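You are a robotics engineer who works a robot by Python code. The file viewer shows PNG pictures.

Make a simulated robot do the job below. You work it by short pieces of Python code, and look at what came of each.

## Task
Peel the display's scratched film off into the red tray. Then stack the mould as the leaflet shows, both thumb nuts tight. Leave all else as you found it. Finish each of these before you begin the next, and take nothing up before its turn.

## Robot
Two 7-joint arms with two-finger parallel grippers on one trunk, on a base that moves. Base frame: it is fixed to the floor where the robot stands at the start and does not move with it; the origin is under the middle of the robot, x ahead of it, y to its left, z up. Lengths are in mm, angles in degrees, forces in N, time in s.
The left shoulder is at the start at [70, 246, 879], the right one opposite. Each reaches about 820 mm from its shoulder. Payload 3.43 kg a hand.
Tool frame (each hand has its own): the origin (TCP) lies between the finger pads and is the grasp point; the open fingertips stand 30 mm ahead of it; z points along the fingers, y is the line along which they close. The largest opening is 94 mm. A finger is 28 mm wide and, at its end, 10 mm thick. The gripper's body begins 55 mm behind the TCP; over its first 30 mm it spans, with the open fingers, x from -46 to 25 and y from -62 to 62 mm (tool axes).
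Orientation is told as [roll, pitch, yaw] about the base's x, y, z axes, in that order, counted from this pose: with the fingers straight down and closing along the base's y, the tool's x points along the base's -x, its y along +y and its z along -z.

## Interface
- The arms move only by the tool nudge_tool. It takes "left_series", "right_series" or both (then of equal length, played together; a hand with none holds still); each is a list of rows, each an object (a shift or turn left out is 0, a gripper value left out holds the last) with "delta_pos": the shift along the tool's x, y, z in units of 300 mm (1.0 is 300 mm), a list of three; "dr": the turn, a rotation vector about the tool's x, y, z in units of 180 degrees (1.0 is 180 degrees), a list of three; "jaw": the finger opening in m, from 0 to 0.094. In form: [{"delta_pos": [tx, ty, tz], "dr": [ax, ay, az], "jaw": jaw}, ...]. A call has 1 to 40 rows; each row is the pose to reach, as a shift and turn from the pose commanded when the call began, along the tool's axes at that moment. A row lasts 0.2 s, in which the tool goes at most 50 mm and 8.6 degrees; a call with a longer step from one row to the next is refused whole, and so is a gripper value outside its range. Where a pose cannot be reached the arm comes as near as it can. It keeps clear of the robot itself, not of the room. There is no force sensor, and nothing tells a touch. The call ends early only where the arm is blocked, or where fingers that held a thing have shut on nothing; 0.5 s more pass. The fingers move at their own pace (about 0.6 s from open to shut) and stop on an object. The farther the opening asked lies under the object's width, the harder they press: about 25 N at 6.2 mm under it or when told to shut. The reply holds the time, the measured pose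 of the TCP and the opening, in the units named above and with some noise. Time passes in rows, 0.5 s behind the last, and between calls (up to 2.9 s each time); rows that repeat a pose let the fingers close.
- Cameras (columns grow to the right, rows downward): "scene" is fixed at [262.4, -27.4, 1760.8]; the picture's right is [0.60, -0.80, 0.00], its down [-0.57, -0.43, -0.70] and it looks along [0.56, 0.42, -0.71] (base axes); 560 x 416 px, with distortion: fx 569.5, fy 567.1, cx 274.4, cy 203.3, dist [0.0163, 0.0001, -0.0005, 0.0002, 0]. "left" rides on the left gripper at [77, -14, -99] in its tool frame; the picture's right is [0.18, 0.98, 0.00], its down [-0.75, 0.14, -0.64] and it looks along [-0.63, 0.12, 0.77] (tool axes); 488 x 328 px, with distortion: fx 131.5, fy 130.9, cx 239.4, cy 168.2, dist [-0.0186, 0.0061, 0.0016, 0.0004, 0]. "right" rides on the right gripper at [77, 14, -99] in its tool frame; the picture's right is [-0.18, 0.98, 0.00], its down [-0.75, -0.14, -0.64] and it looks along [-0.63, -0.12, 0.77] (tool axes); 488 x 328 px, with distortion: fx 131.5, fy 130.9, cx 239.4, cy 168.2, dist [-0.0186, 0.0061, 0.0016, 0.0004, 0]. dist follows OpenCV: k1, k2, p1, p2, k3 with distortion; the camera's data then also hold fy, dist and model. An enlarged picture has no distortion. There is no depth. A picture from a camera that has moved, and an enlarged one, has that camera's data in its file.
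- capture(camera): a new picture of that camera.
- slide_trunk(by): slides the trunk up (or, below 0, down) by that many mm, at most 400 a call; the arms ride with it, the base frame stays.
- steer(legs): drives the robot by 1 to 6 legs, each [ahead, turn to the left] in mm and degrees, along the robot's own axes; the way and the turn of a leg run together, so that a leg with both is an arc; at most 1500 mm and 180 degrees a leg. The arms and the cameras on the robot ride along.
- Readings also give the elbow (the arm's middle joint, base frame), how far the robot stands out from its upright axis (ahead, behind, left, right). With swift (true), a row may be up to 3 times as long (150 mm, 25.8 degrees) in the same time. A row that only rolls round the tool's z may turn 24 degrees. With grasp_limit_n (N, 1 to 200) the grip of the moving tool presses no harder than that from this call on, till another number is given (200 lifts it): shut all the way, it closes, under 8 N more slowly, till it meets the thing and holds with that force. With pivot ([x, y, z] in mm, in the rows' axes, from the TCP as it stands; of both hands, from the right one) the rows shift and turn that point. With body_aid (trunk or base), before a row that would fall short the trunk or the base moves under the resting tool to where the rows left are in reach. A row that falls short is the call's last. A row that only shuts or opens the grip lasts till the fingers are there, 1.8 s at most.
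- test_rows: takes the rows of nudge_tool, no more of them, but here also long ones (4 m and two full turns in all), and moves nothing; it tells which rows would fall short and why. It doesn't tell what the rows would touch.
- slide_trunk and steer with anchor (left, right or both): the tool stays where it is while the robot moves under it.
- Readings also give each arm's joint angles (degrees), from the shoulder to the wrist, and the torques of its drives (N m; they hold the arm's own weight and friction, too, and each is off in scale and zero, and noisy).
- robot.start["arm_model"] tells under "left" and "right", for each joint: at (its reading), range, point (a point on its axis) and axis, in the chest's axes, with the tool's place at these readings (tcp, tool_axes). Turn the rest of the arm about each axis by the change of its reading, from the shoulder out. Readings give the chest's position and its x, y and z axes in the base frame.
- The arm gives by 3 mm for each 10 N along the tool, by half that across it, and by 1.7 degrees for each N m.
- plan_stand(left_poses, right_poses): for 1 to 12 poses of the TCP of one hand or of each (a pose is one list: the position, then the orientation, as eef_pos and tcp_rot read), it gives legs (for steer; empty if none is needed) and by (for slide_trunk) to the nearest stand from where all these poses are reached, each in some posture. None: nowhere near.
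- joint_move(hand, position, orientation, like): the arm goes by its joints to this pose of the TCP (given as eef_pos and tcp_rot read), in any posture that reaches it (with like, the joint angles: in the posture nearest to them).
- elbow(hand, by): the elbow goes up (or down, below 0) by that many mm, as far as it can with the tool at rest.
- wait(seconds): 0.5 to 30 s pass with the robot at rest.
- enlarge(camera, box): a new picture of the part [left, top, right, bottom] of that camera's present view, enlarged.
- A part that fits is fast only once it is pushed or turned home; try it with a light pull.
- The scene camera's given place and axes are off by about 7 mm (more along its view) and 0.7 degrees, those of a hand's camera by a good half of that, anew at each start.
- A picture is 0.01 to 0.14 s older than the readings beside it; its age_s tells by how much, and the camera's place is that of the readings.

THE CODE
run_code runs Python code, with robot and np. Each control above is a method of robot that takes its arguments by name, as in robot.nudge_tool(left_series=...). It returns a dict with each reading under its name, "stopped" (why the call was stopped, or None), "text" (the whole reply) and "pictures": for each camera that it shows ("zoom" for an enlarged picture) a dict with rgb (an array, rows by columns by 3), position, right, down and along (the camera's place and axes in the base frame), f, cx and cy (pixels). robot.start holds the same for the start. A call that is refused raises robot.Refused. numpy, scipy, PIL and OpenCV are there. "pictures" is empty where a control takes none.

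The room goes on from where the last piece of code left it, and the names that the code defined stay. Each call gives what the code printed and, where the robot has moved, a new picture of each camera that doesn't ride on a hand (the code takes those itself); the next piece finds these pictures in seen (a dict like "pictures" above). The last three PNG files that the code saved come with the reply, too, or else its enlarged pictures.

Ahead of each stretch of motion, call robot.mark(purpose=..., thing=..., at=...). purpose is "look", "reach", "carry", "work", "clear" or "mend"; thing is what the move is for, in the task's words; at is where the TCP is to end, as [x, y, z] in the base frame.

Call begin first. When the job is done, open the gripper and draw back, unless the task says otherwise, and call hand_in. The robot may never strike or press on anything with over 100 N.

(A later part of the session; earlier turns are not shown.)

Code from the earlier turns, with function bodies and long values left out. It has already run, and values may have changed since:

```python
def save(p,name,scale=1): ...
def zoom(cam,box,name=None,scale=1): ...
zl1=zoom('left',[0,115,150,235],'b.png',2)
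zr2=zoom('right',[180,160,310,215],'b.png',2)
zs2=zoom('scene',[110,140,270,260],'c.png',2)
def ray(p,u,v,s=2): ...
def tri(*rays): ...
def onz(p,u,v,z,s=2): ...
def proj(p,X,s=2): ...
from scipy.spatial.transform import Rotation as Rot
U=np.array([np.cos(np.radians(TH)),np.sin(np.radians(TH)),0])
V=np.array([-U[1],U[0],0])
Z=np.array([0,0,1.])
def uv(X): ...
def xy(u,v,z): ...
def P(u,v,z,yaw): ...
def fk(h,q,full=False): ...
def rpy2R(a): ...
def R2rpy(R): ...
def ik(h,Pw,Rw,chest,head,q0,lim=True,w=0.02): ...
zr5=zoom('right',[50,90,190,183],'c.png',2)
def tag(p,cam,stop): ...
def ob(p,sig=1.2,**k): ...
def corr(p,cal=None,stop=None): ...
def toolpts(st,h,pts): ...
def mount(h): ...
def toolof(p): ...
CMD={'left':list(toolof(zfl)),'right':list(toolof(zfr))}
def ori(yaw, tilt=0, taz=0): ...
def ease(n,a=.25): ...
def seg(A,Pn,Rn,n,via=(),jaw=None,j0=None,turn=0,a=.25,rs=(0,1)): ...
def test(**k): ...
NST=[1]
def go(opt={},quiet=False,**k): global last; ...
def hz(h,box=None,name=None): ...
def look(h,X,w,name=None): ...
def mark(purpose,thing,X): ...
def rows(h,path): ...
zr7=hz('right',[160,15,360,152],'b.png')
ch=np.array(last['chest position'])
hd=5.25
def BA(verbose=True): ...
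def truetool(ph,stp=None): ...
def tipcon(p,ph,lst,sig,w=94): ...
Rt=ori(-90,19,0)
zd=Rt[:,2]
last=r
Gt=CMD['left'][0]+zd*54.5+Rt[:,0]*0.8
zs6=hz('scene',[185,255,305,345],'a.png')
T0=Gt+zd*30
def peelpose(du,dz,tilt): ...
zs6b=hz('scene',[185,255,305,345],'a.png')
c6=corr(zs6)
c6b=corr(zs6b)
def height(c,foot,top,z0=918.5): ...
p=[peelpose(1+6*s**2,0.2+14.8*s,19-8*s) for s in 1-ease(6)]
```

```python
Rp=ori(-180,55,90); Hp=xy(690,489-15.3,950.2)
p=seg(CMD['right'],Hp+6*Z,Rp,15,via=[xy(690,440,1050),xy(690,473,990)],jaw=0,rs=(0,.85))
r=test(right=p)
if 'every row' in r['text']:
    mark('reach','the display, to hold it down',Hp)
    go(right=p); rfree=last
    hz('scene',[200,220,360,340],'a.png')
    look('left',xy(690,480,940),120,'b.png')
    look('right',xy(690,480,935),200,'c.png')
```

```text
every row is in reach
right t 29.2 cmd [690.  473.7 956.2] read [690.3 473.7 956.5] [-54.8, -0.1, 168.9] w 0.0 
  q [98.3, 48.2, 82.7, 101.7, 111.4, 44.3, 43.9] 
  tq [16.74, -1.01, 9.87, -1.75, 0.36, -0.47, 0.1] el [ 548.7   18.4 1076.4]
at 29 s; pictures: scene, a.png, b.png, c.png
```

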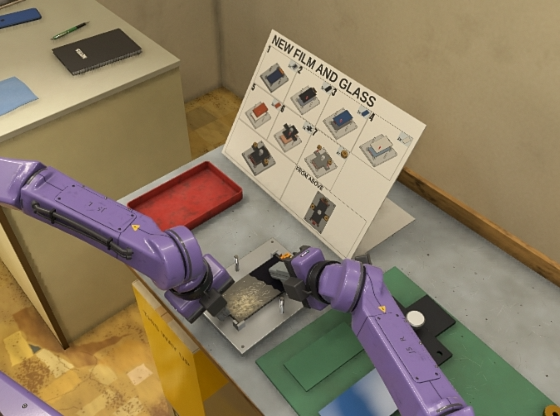

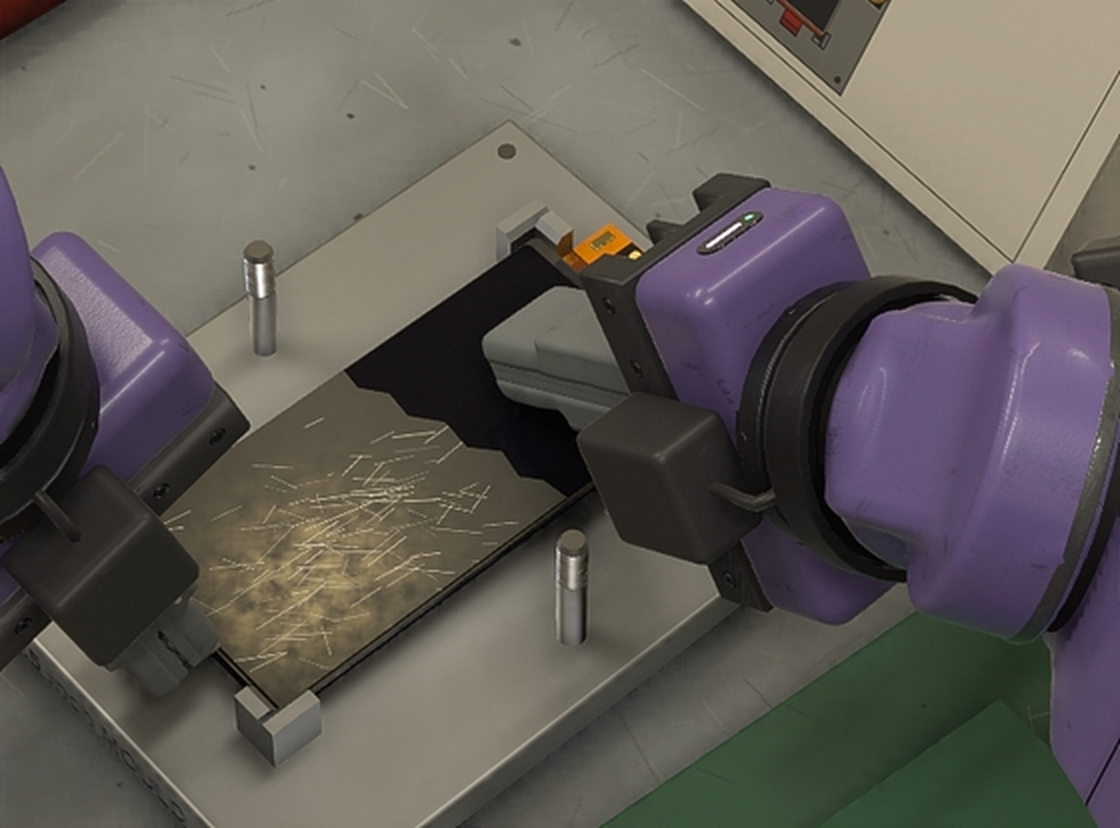

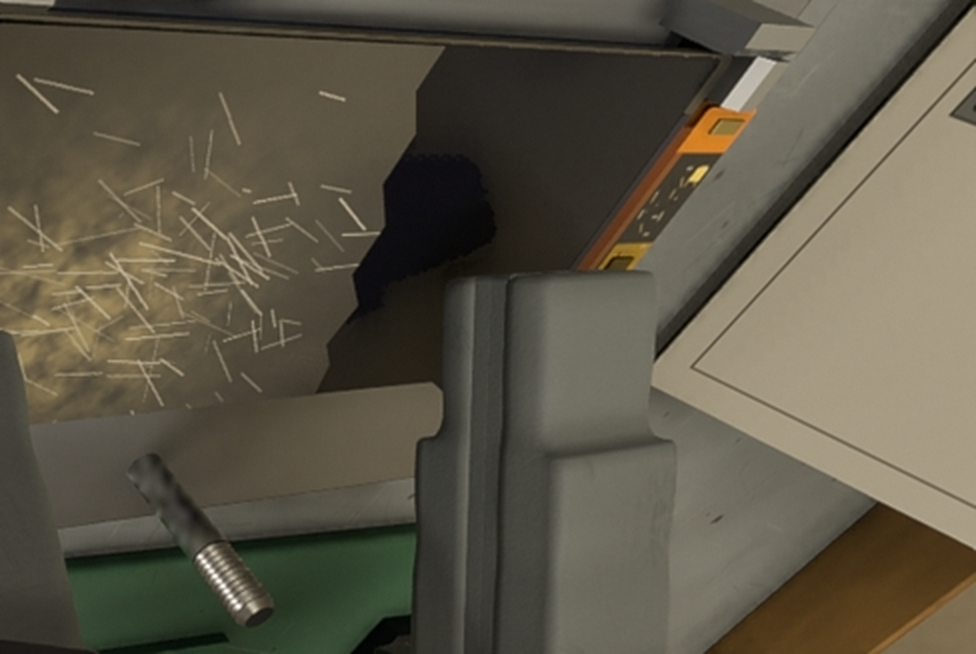

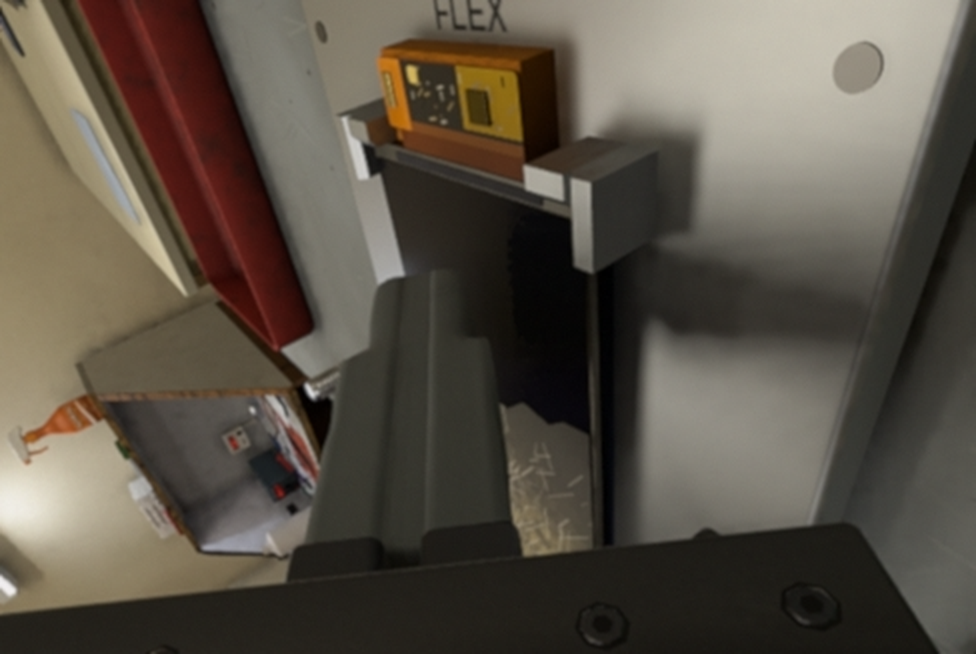

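```python
def jac(h,r,off=27):
    Pt,R,pts,axs=fk(h,r[h+'_joint angles'],True); C=np.array(r['chest axes']).T; T=Pt+R[:,2]*off
    return np.array([np.array([U,V,Z])@C@np.cross(a,T-p)/1000 for a,p in zip(axs,pts)])
def force(h,r,r0):
    J=jac(h,r); d=np.array(r[h+'_joint torques'])-r0[h+'_joint torques']; w=1/np.array([.6,.6,.35,.3,.1,.1,.05])
    return -np.linalg.lstsq(J*w[:,None],d*w,rcond=None)[0]
Hq=xy(688.5,473.7,946.7)
mark('work','hold the display down',Hq)
go(right=seg(CMD['right'],Hq,Rp,4,a=.4))
print(force('right',last,rfree)); lfree=last
look('right',xy(690,480,935),120,'c.png');
```

```text
right t 30.2 cmd [688.5 473.7 946.7] read [688.8 471.9 949.1] [-55.0, 0.1, 168.8] w 0.0 
  q [97.6, 48.5, 82.4, 102.3, 111.2, 43.2, 43.9] 
  tq [14.14, -1.04, 7.47, -0.89, 0.36, -0.11, 0.06] el [ 546.7   13.7 1069.5]
[ 0.72 -1.65  4.49]
at 30 s; pictures: scene, c.png
```

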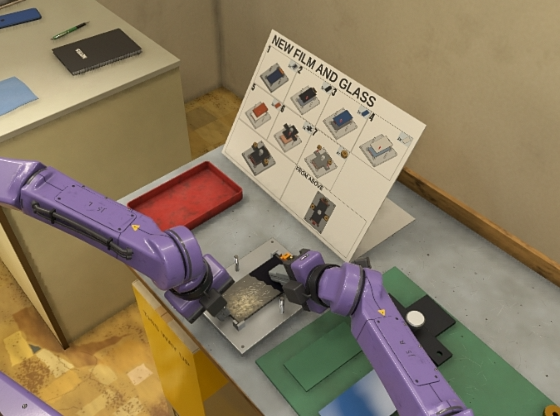

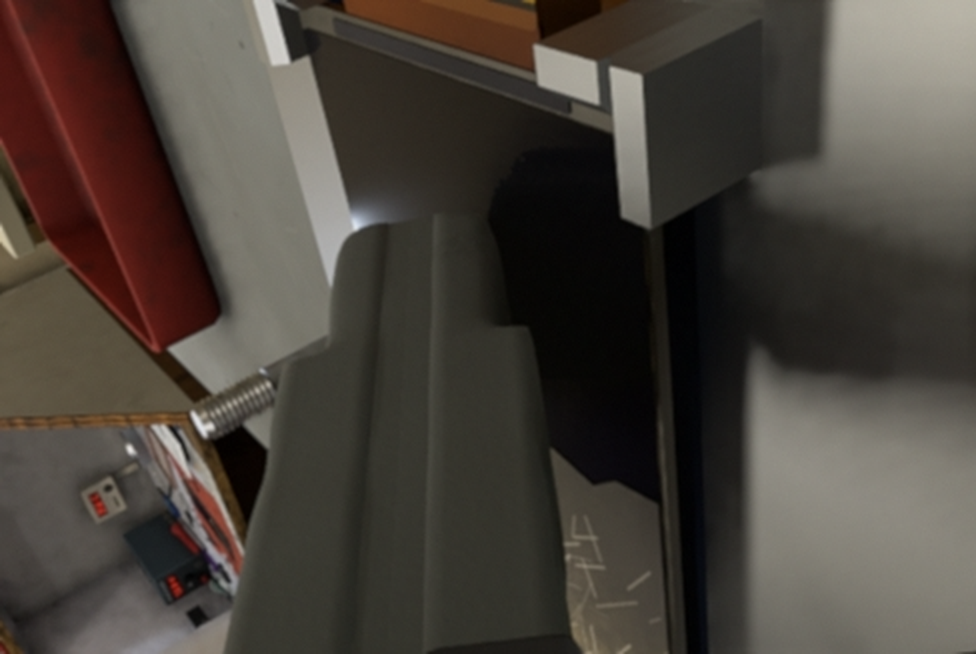

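```python
Hq=xy(688.5,474.2,944.7)
pl_=[(CMD['left'][0],CMD['left'][1],0)]+[peelpose(1+3.5*s**2,0.2+14*s,19-25*s) for s in ease(8)]
pr_=[(Hq,Rp,None)]*len(pl_)
mark('work',"peel the scratched film",pl_[-1][0])
go(left=pl_,right=pr_)
print(force('right',last,rfree),force('left',last,lfree))
def views():
    hz('scene',[185,235,325,345],'a.png')
    look('left',xy(610,497,935),190,'b.png')
    look('right',xy(620,490,945),130,'c.png')
views()
```

```text
left t 32.6 cmd [569.9 496.7 973.2] read [570.5 495.1 973.4] [-5.9, 0.1, -101.2] w 0.1 
  q [121.6, 17.8, 72.5, 93.1, -22.7, -104.4, -5.3] 
  tq [18.62, 2.49, 11.58, -3.35, 0.5, 0.02, -0.01] el [ 366.3  742.6 1190. ]
right t 32.6 cmd [688.5 474.2 944.7] read [689.9 472.5 950.3] [-55.4, 0.2, 168.9] w 0.0 
  q [97.2, 48.6, 82.7, 102.2, 111.5, 43.0, 43.3] 
  tq [12.12, -0.69, 4.74, -1.46, -0.25, 0.34, 0.17] el [ 545.6   13.2 1074.1]
[-0.77 -0.89  9.82] [ 4.46  0.34 -6.62]
at 33 s; pictures: scene, a.png, b.png, c.png
```

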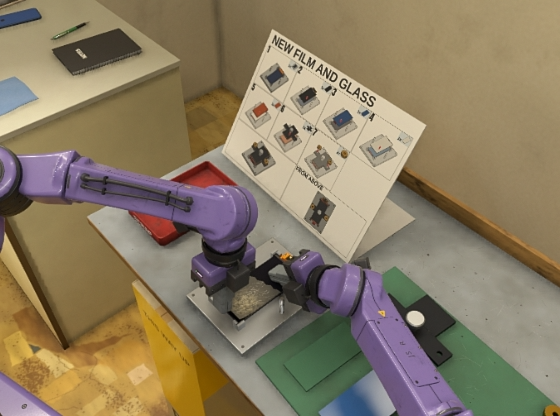

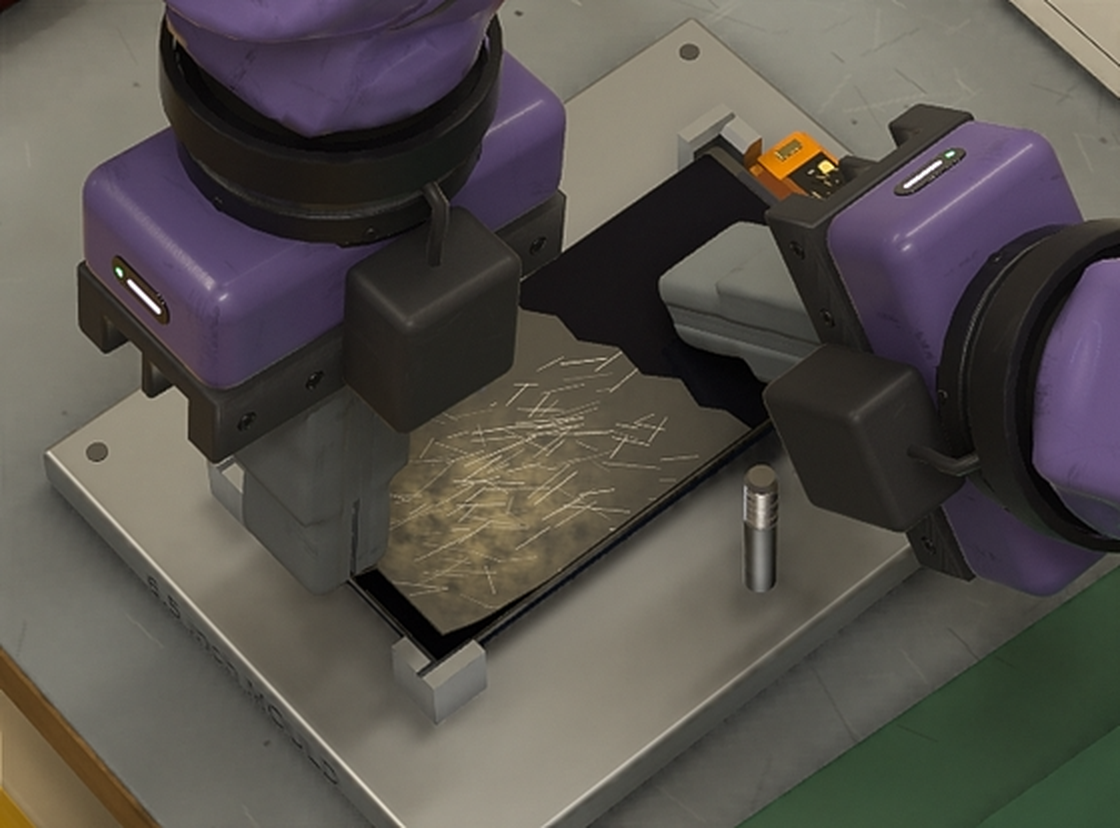

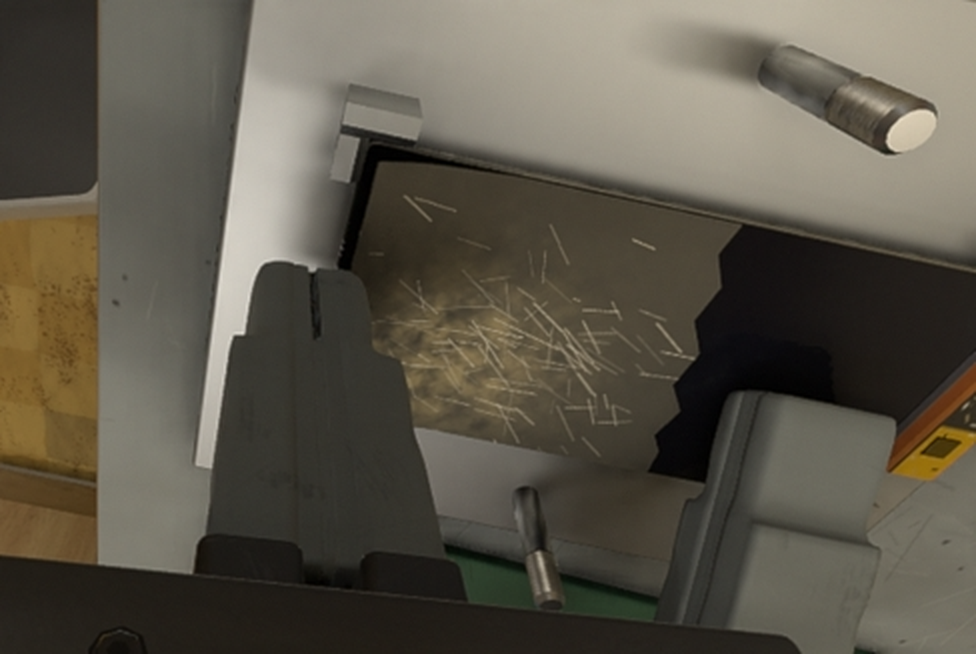

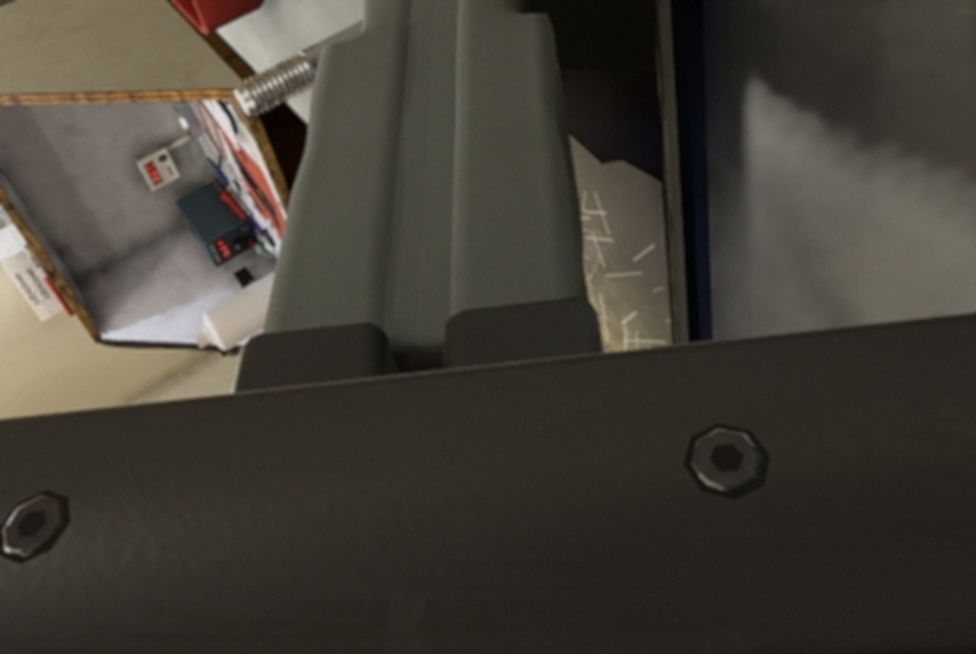

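```python
pl_=[peelpose(4.5+24*(.7*s+.3*s*s),14.2+31*s,-6-14*min(1,s*1.2)) for s in ease(11,.15)]
mark('work',"peel the scratched film",pl_[-1][0])
go(left=pl_)
print(force('right',last,rfree),force('left',last,lfree))
def views():
    hz('scene',[185,235,325,345],'a.png')
    look('left',xy(620,497,945),190,'b.png')
views()
```

```text
left t 35.9 cmd [ 601.   496.7 1002.6] read [ 600.7  496.6 1002.4] [-20.1, 0.0, -101.2] w 0.1 
  q [120.7, 5.6, 67.7, 68.4, 2.7, -126.5, -5.5] 
  tq [18.49, 3.13, 8.09, -4.58, 0.14, -0.15, 0.05] el [ 390.1  688.8 1188.3]
[1.03 0.57 8.76] [ 2.41 -1.14 -3.51]
at 36 s; pictures: scene, a.png, b.png
```

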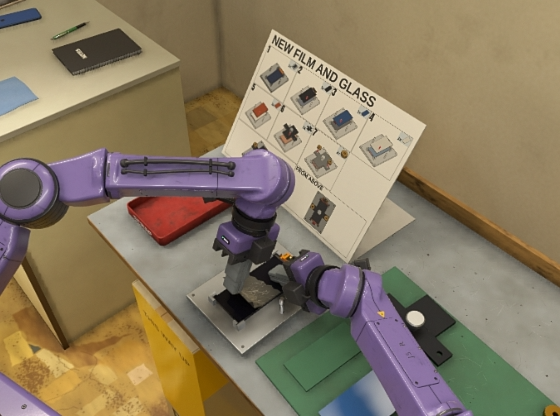

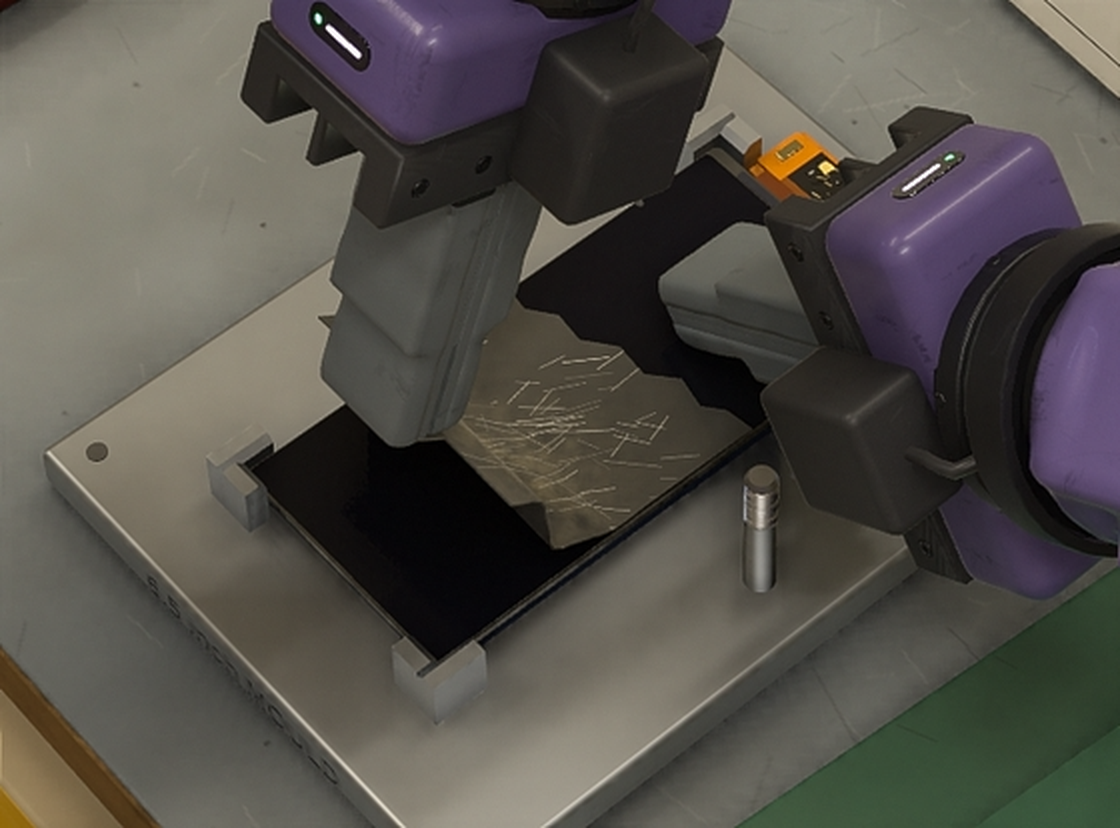

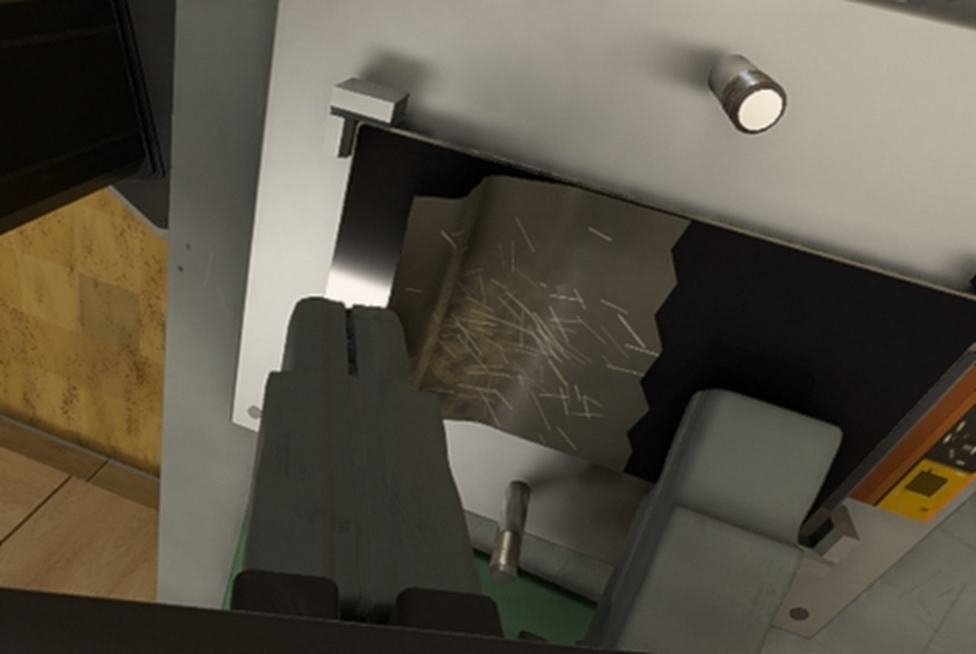

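```python
pl_=[peelpose(28.5+36*(1.25*s-.25*s*s),45.2+66*s,-20+12*s*s) for s in ease(17,.12)]
r=test(left=pl_)
if 'every row' in r['text']:
    mark('work',"peel the scratched film",pl_[-1][0])
    go(left=pl_)
    print(force('right',last,rfree),force('left',last,lfree))
    hz('scene',[175,215,335,345],'a.png')
    look('left',xy(640,497,975),220,'b.png')
    hz('right',None,'c.png')
```

```text
every row is in reach
left t 39.5 cmd [ 630.9  496.7 1070.1] read [ 630.5  496.3 1070.1] [-8.0, 0.1, -101.2] w 0.1 
  q [125.9, 4.4, 71.3, 62.3, -2.3, -126.0, -7.9] 
  tq [18.93, 4.72, 7.98, -4.52, 0.01, -0.04, 0.02] el [ 376.3  678.5 1212.6]
[0.64 0.37 9.01] [ 2.05 -0.98 -3.27]
at 39 s; pictures: scene, a.png, b.png, c.png
```

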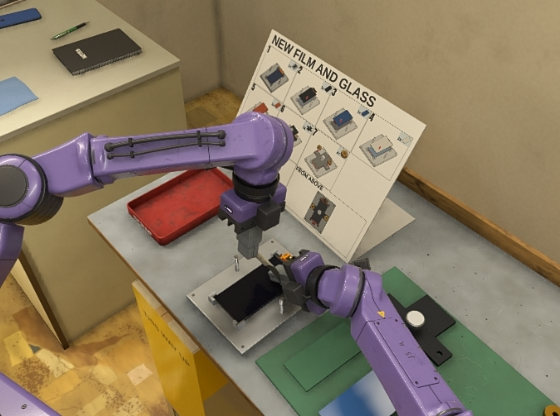

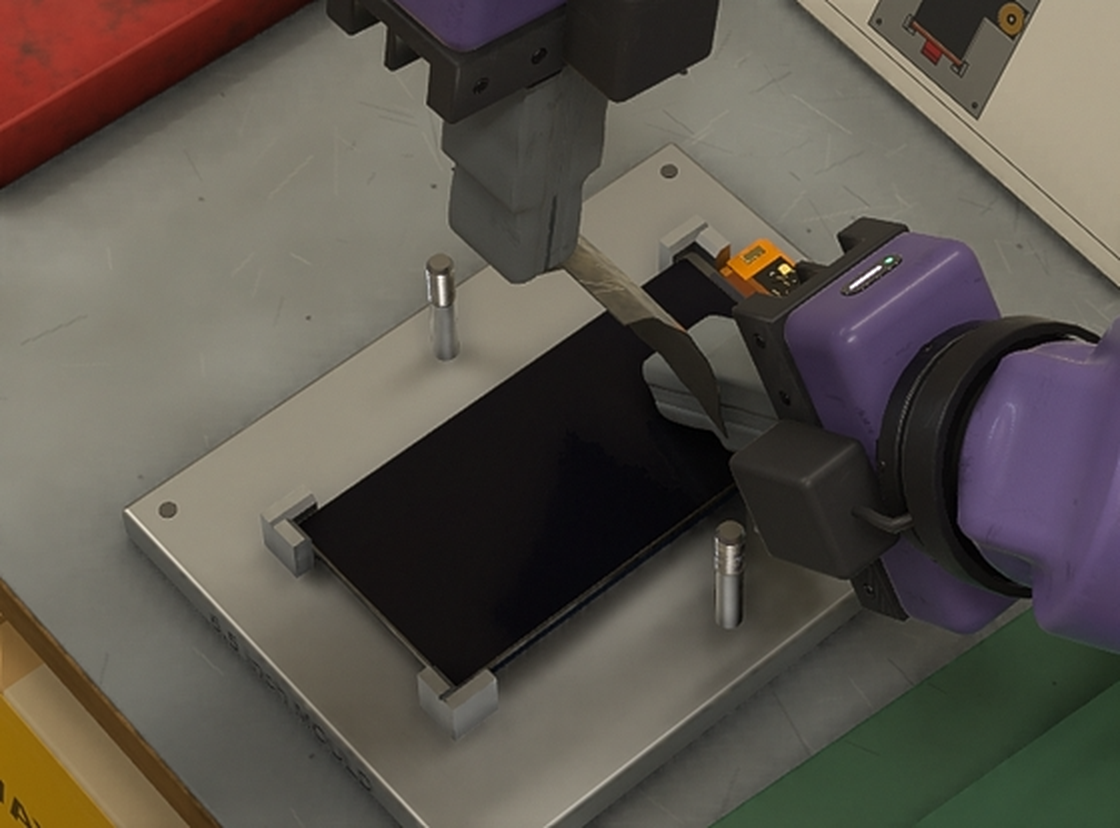

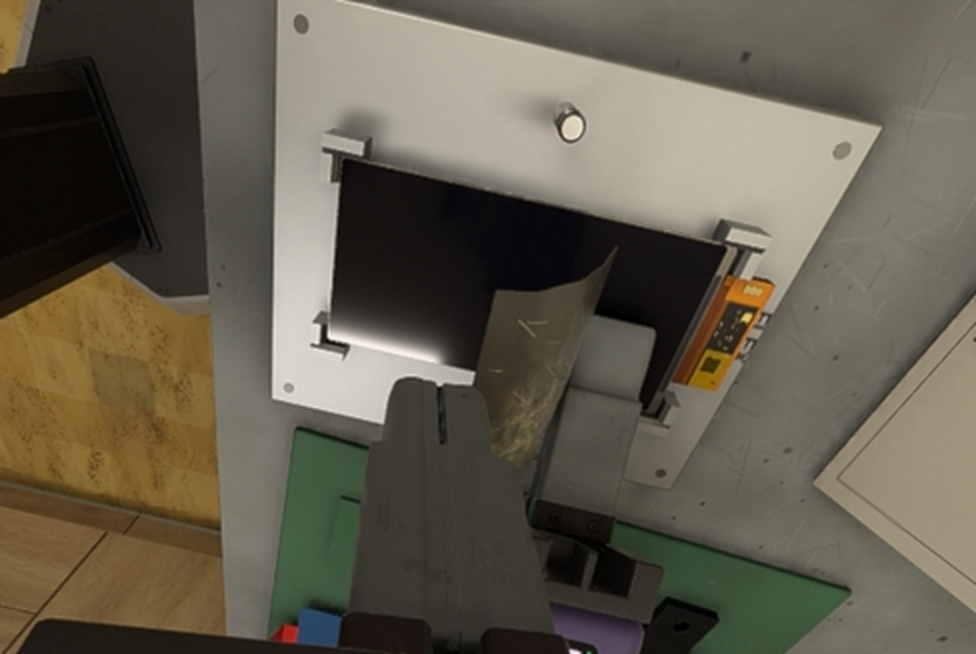

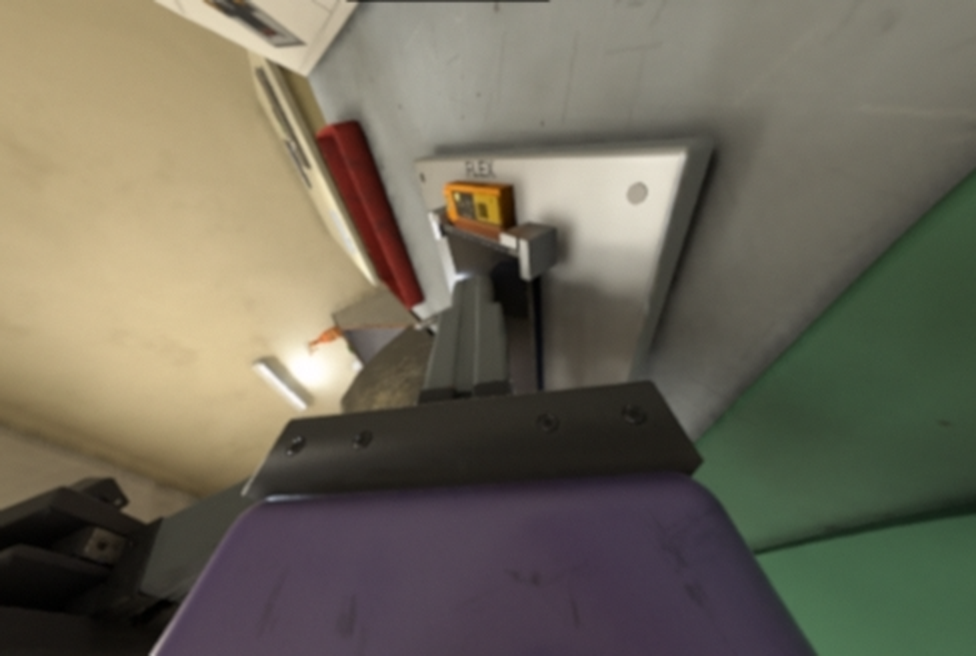

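```python
cs=corr(zs2)
print([uv(onz(cs,*a,931)) for a in [(125,440),(360,680),(922,340),(675,140)]], height(cs,(368,731),(362,678),904.3))
print(tri(ray(corr(zl1),518,262),ray(corr(zr2),720,357),ray(corr(zr7),420,635),ray(corr(zr5),644,146)))
rt={}
rt['topR']=tri(ray(corr(zl1),518,262),ray(corr(zr2),720,357),ray(corr(zr7),420,635),ray(corr(zr5),644,146))[0]
rt['topL']=tri(ray(corr(zl1),582,279),ray(corr(zr2),776,360),ray(corr(zr7),375,641))[0]
rt['botR']=tri(ray(corr(zl1),553,247),ray(corr(zr2),708,333),ray(corr(zr7),418,605),ray(corr(zr5),666,150))[0]
rt['botL']=tri(ray(corr(zl1),616,262),ray(corr(zr2),760,335),ray(corr(zr7),373,612),ray(corr(zr5),720,156))[0]
print({k:uv(v) for k,v in rt.items()})
Rb=ori(-94.2,19,-4.2); Gb=(rt['botR']+rt['botL'])/2-Rb[:,2]*30.8
pl_=seg(CMD['left'],xy(628,767,968),ori(-90,8,0),20,via=[xy(640,650,1100),xy(690,790,1100),xy(660,767,1020)],jaw=0)
pr_=[(CMD['right'][0],CMD['right'][1],None)]+seg(CMD['right'],Gb-Rb[:,2]*55,Rb,19,via=[xy(688,465,1060),xy(640,300,1080)],rs=(.12,1))
pr_=[(a,b,None if i<6 else 30) for i,(a,b,c) in enumerate(pr_)]
test(left=pl_,right=pr_)
q=last['right_joint angles']
for X,R,_ in pr_: q,e,el=ik('right',X,R,ch,hd,q)
print(q,e,uv(el))
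```

```text
[array([579.7, 832.1, 931. ]), array([579. , 706.3, 931. ]), array([784.6, 707.8, 931. ]), array([784. , 832.2, 931. ])] 926.9036142605133
(array([580.3, 106.7, 935.1]), [0.6, 0.6, 0.3, 0.5])
{'topR': array([548.1, 218.3, 935.1]), 'topL': array([549.8, 239.5, 934.9]), 'botR': array([554. , 217.3, 918.8]), 'botL': array([555.2, 239. , 917.5])}
right hand would fall short: row 19, 20 (row 19: joint 4 at its end (1 is at the shoulder); short by 12.0 mm and 3.0 degrees; the last pose is in reach with the trunk moved by -50.0 mm; with body_aid the robot looks for a place from which the rows are in reach)
[141.95  71.49  70.93 144.    65.6  118.72 -39.81] 10.99483832385778 [ 438.8  -90.6 1136.9]
at 39 s; pictures: scene
```

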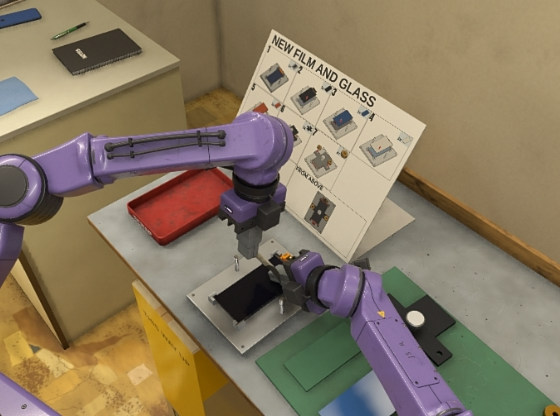

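```python
pl_=seg(CMD['left'],xy(660,768,1100),ori(-90,4,0),17,via=[xy(615,600,1095)],jaw=0)
pr_=[(CMD['right'][0],CMD['right'][1],None)]+seg(CMD['right'],Gb-Rb[:,2]*55+70*Z,Rb,16,via=[xy(688,465,1060),xy(640,300,1090)],rs=(.1,1),a=.2)
pr_=[(a,b,None if i<6 else 30) for i,(a,b,c) in enumerate(pr_)]
def chk(h,p):
    A=[CMD[h]]+p; d=max(np.linalg.norm(a[0]-b[0]) for a,b in zip(A,A[1:])); w=max(np.degrees(Rot.from_matrix(a[1].T@b[1]).magnitude()) for a,b in zip(A,A[1:])); print(h,'max step',round(d,1),round(w,1)); return d<=50 and w<=8.6
n=16
while not chk('right',pr_):
    n+=1
    pr_=[(CMD['right'][0],CMD['right'][1],None)]+seg(CMD['right'],Gb-Rb[:,2]*55+70*Z,Rb,n,via=[xy(688,465,1060),xy(640,300,1090)],rs=(.1,1),a=.2)
    pr_=[(a,b,None if i<6 else 30) for i,(a,b,c) in enumerate(pr_)]
    pl_=seg(CMD['left'],xy(660,768,1100),ori(-90,4,0),n+1,via=[xy(615,600,1095)],jaw=0)
r=test(left=pl_,right=pr_)
if 'fall short' not in r['text']:
    mark('carry',"the scratched film, to the red tray",xy(628,768,968))
    go(left=pl_,right=pr_)
    z0=last['chest position'][2]; tr0=last['trunk travel left (down, up)']
    last=robot.slide_trunk(by=-70); NST[0]+=1
    print(last['text'],z0,tr0)
    for h in CMD: CMD[h][0]=CMD[h][0]-70*Z
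    hz('scene',[100,130,260,250],'a.png')
    zr10=look('right',xy(620,225,920),230,'b.png')
    hz('left',None,'c.png')
```

```text
right max step 30.8 9.7
right max step 29.0 9.2
right max step 27.4 8.7
right max step 26.0 8.2
every row is in reach
left t 44.7 cmd [ 660.  768. 1100.] read [ 660.   766.6 1100. ] [3.7, 0.1, -101.3] w 0.1 
  q [122.7, 30.1, 74.1, 57.1, -21.7, -128.5, -34.4] 
  tq [20.49, -1.69, 8.05, -2.91, 0.02, -0.1, 0.08] el [ 331.2  795.7 1182.3]
right t 44.7 cmd [ 526.7  230.2 1069.3] read [ 526.3  230.4 1071. ] [18.9, -0.1, -105.5] w 30.0 
  q [153.9, 68.5, 71.3, 137.5, 71.9, 126.1, -47.7] 
  tq [7.23, -5.58, 5.36, -5.92, -0.17, -0.23, 0.08] el [ 425.4  -86.8 1164.6]
time: 46.1
left_eef_pos: [797.2, 623.6, 1032.2]
left_tcp_rot: [3.7, 0.1, -101.3]
left_gripper_width: 0.1
left_joint angles: [122.6, 30.2, 74.6, 57.2, -21.7, -128.9, -34.0]
left_joint torques: [19.38, -1.6, 8.41, -2.87, -0.12, 0.02, 0.02]
left_elbow: [480.4, 715.2, 1115.1]
right_eef_pos: [561.8, 122.1, 1001.6]
right_tcp_rot: [19.0, -0.1, -105.5]
right_gripper_width: 30.0
right_joint angles: [153.5, 68.5, 71.8, 137.4, 71.7, 126.4, -47.9]
right_joint torques: [6.74, -5.02, 4.52, -6.12, -0.23, -0.31, 0.12]
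right_elbow: [399.8, -166.8, 1091.9]
trunk travel left (down, up): [-559.0, 281.0]
robot x, y, heading: [216.0, 319.7, 5.3]
stands out: [655.0, 272.0, 439.0, 572.0]
chest position: [216.6, 321.5, 979.0]
chest axes: [[0.9958, 0.0916, 0.0002], [-0.0916, 0.9958, 0.0001], [-0.0002, -0.0001, 1.0]] 1048.6 [-629.0, 211.0]
at 46 s; pictures: scene, a.png, b.png, c.png
```

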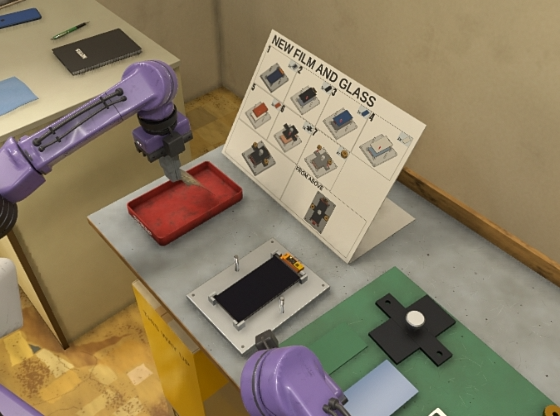

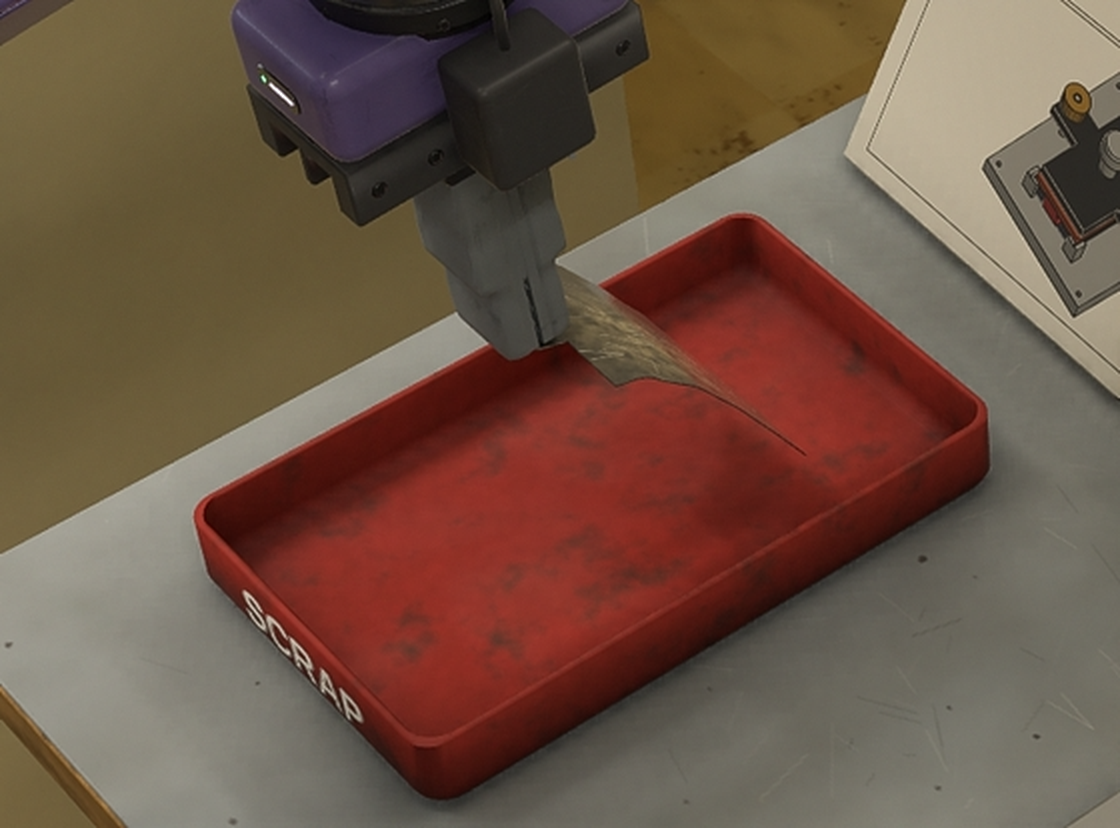

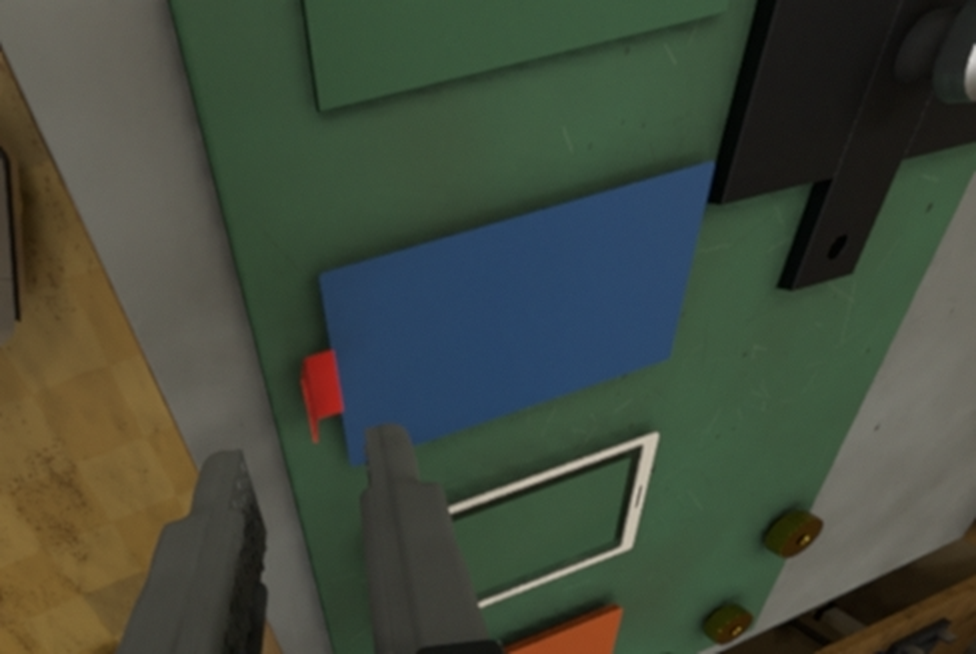

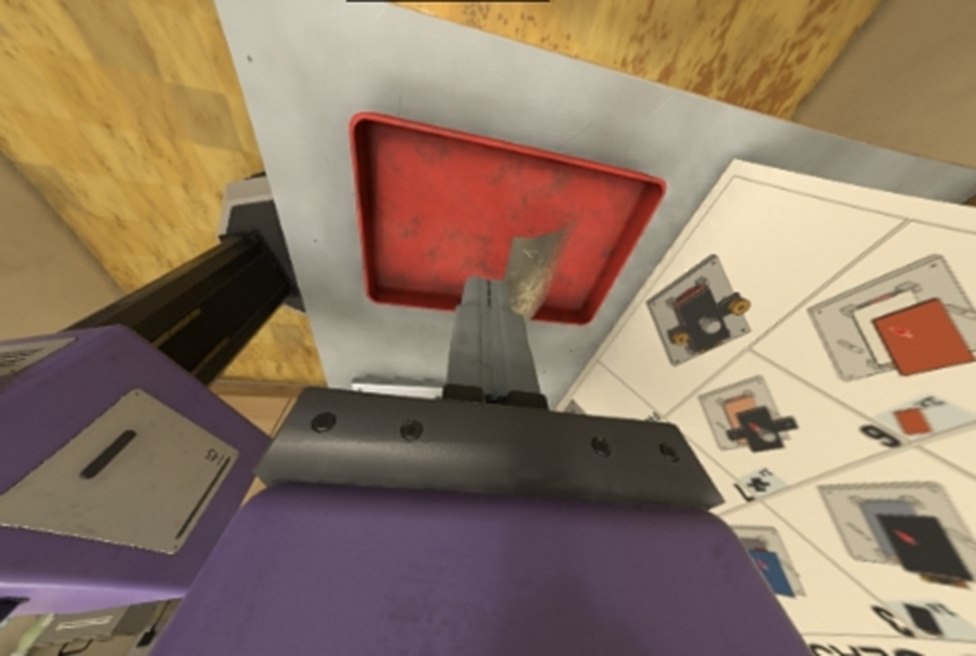

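```python
X=xy(612,768,948);R=ori(-90,15,0)
p=seg(CMD['left'],X,R,9,via=[xy(650,768,975)],jaw=0)+[(X,R,24)]
mark('carry',"the scratched film, into the red tray",X)
go(left=p)
hz('scene',[100,130,260,250],'a.png')
hz('left',[120,20,400,208],'b.png')
zr11=look('right',xy(556,228,925),70,'c.png')
```

```text
left t 48.4 cmd [612. 768. 948.] read [610.4 767.9 949.2] [14.9, 0.1, -101.3] w 24.4 
  q [118.8, 54.0, 77.4, 94.5, -45.9, -103.9, -34.1] 
  tq [16.73, -4.19, 11.0, -2.96, -0.05, -0.05, 0.02] el [ 250.   870.5 1066.6]
at 48 s; pictures: scene, a.png, b.png, c.png
```

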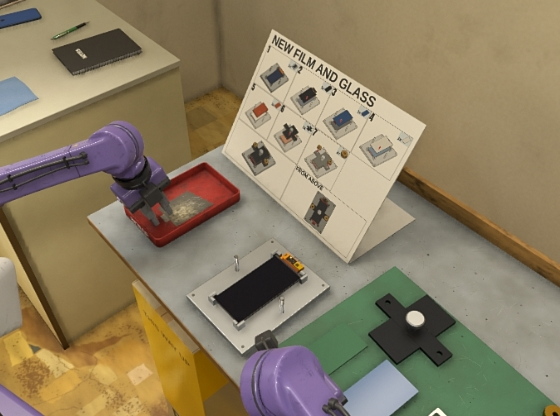

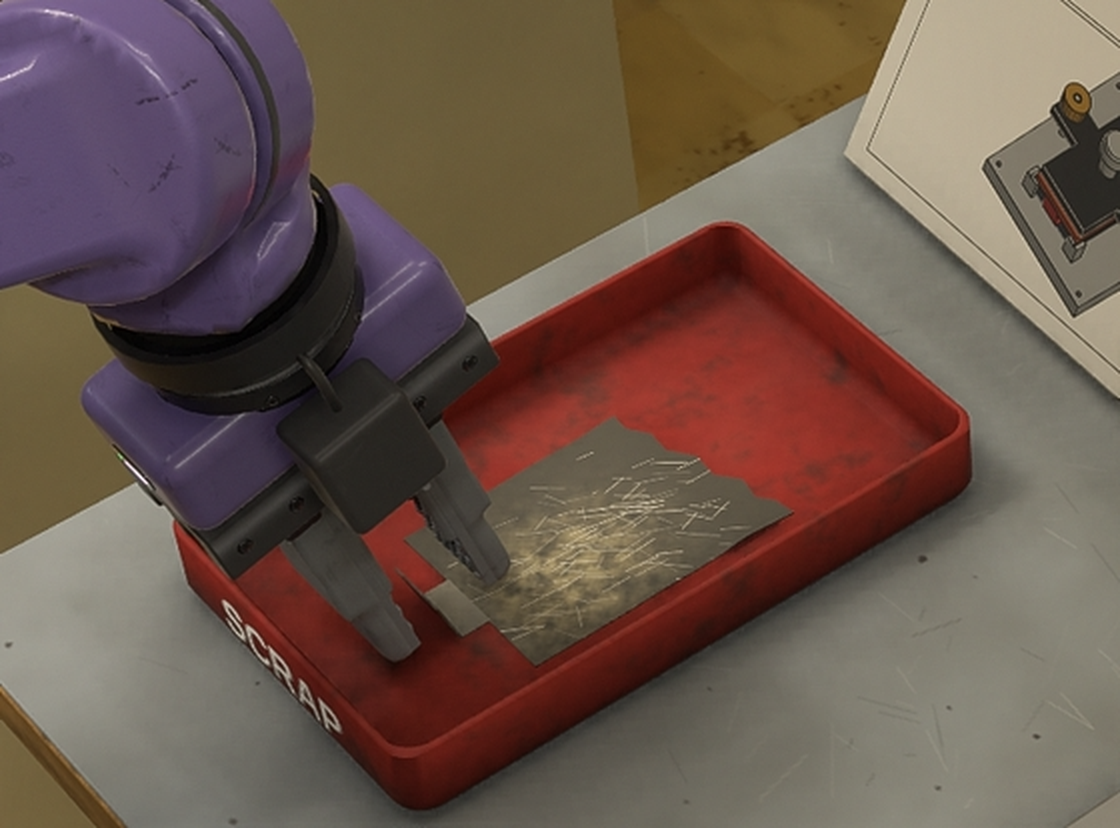

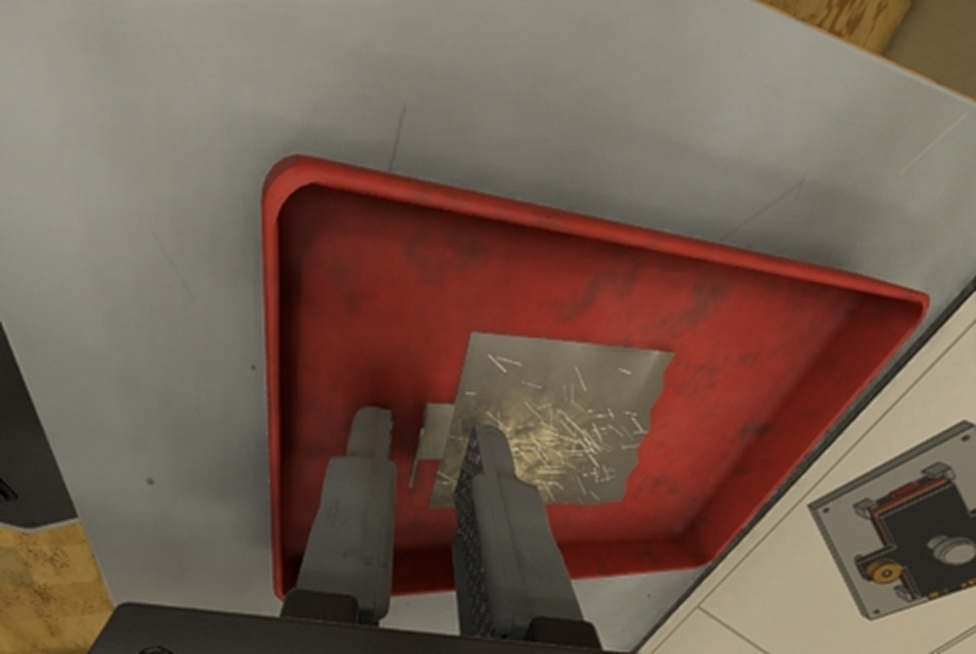

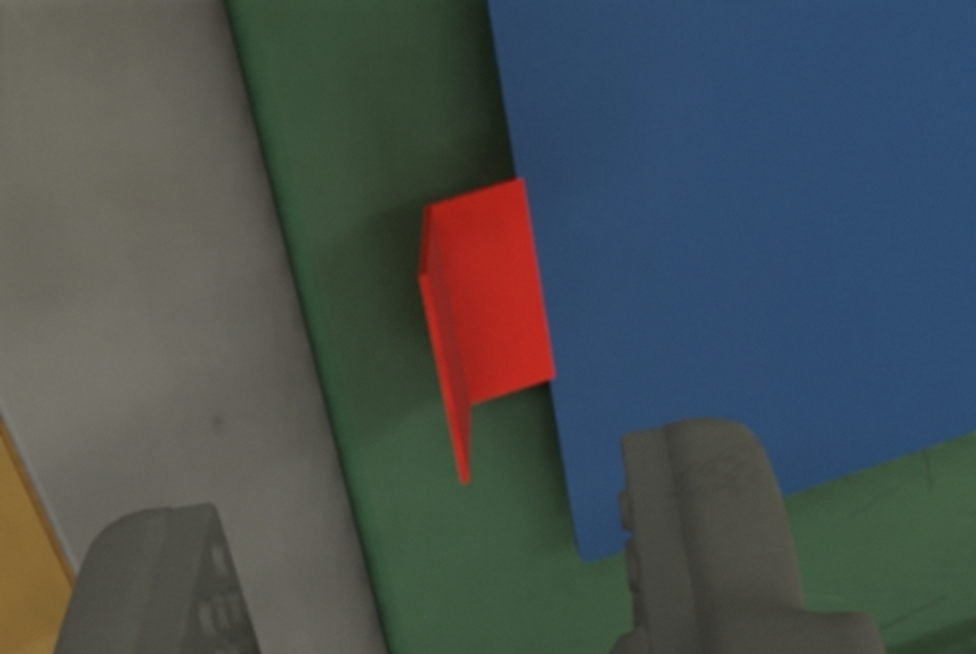

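```python
Xo=xy(600,715,995);Ro=ori(-25)
p=seg(CMD['left'],Xo,Ro,13,via=[xy(612,768,1010),xy(605,750,1010)],rs=(.2,1),a=.2);chk('left',p)
r=test(left=p)
if 'fall short' not in r['text']:
    mark('clear',"the scratched film in the red tray",Xo)
    go(left=p)
    zl7=look('left',xy(646,496,930),200,'a.png')
    zs7=hz('scene',[180,235,340,360],'b.png')
def intool(p,u,v,axis,val):
    X,R=truetool(p);o,d=ray(corr(p),u,v);o=R.T@(o-X);d=R.T@d;return (o+d*(val-o[axis])/d[axis]).round(1)
for a in [(625,433),(700,418),(755,430),(775,480),(805,610),(868,612)]: print(intool(zr11,*a,0,13.5))
for a in [(445,487),(485,635)]: print(intool(zr10,*a,0,13.5))
```

```text
left max step 12.9 8.0
every row is in reach
left t 51.6 cmd [600. 715. 995.] read [600.  714.6 994.3] [0.2, -0.1, -36.0] w 24.4 
  q [136.1, 35.8, 57.6, 82.8, -16.9, -114.2, 33.8] 
  tq [17.64, -3.4, 8.9, -4.71, 0.07, -0.08, 0.08] el [ 281.6  808.6 1148.7]
[13.5 16.4 27.5]
[13.5 22.1 27.9]
[13.5 25.8 24.6]
[13.5 26.3 16.8]
[13.5 26.1 -0.1]
[13.5 29.8 -1.4]
[13.5 30.6 -3.1]
[ 13.5  29.7 -43. ]
at 52 s; pictures: scene, a.png, b.png
```

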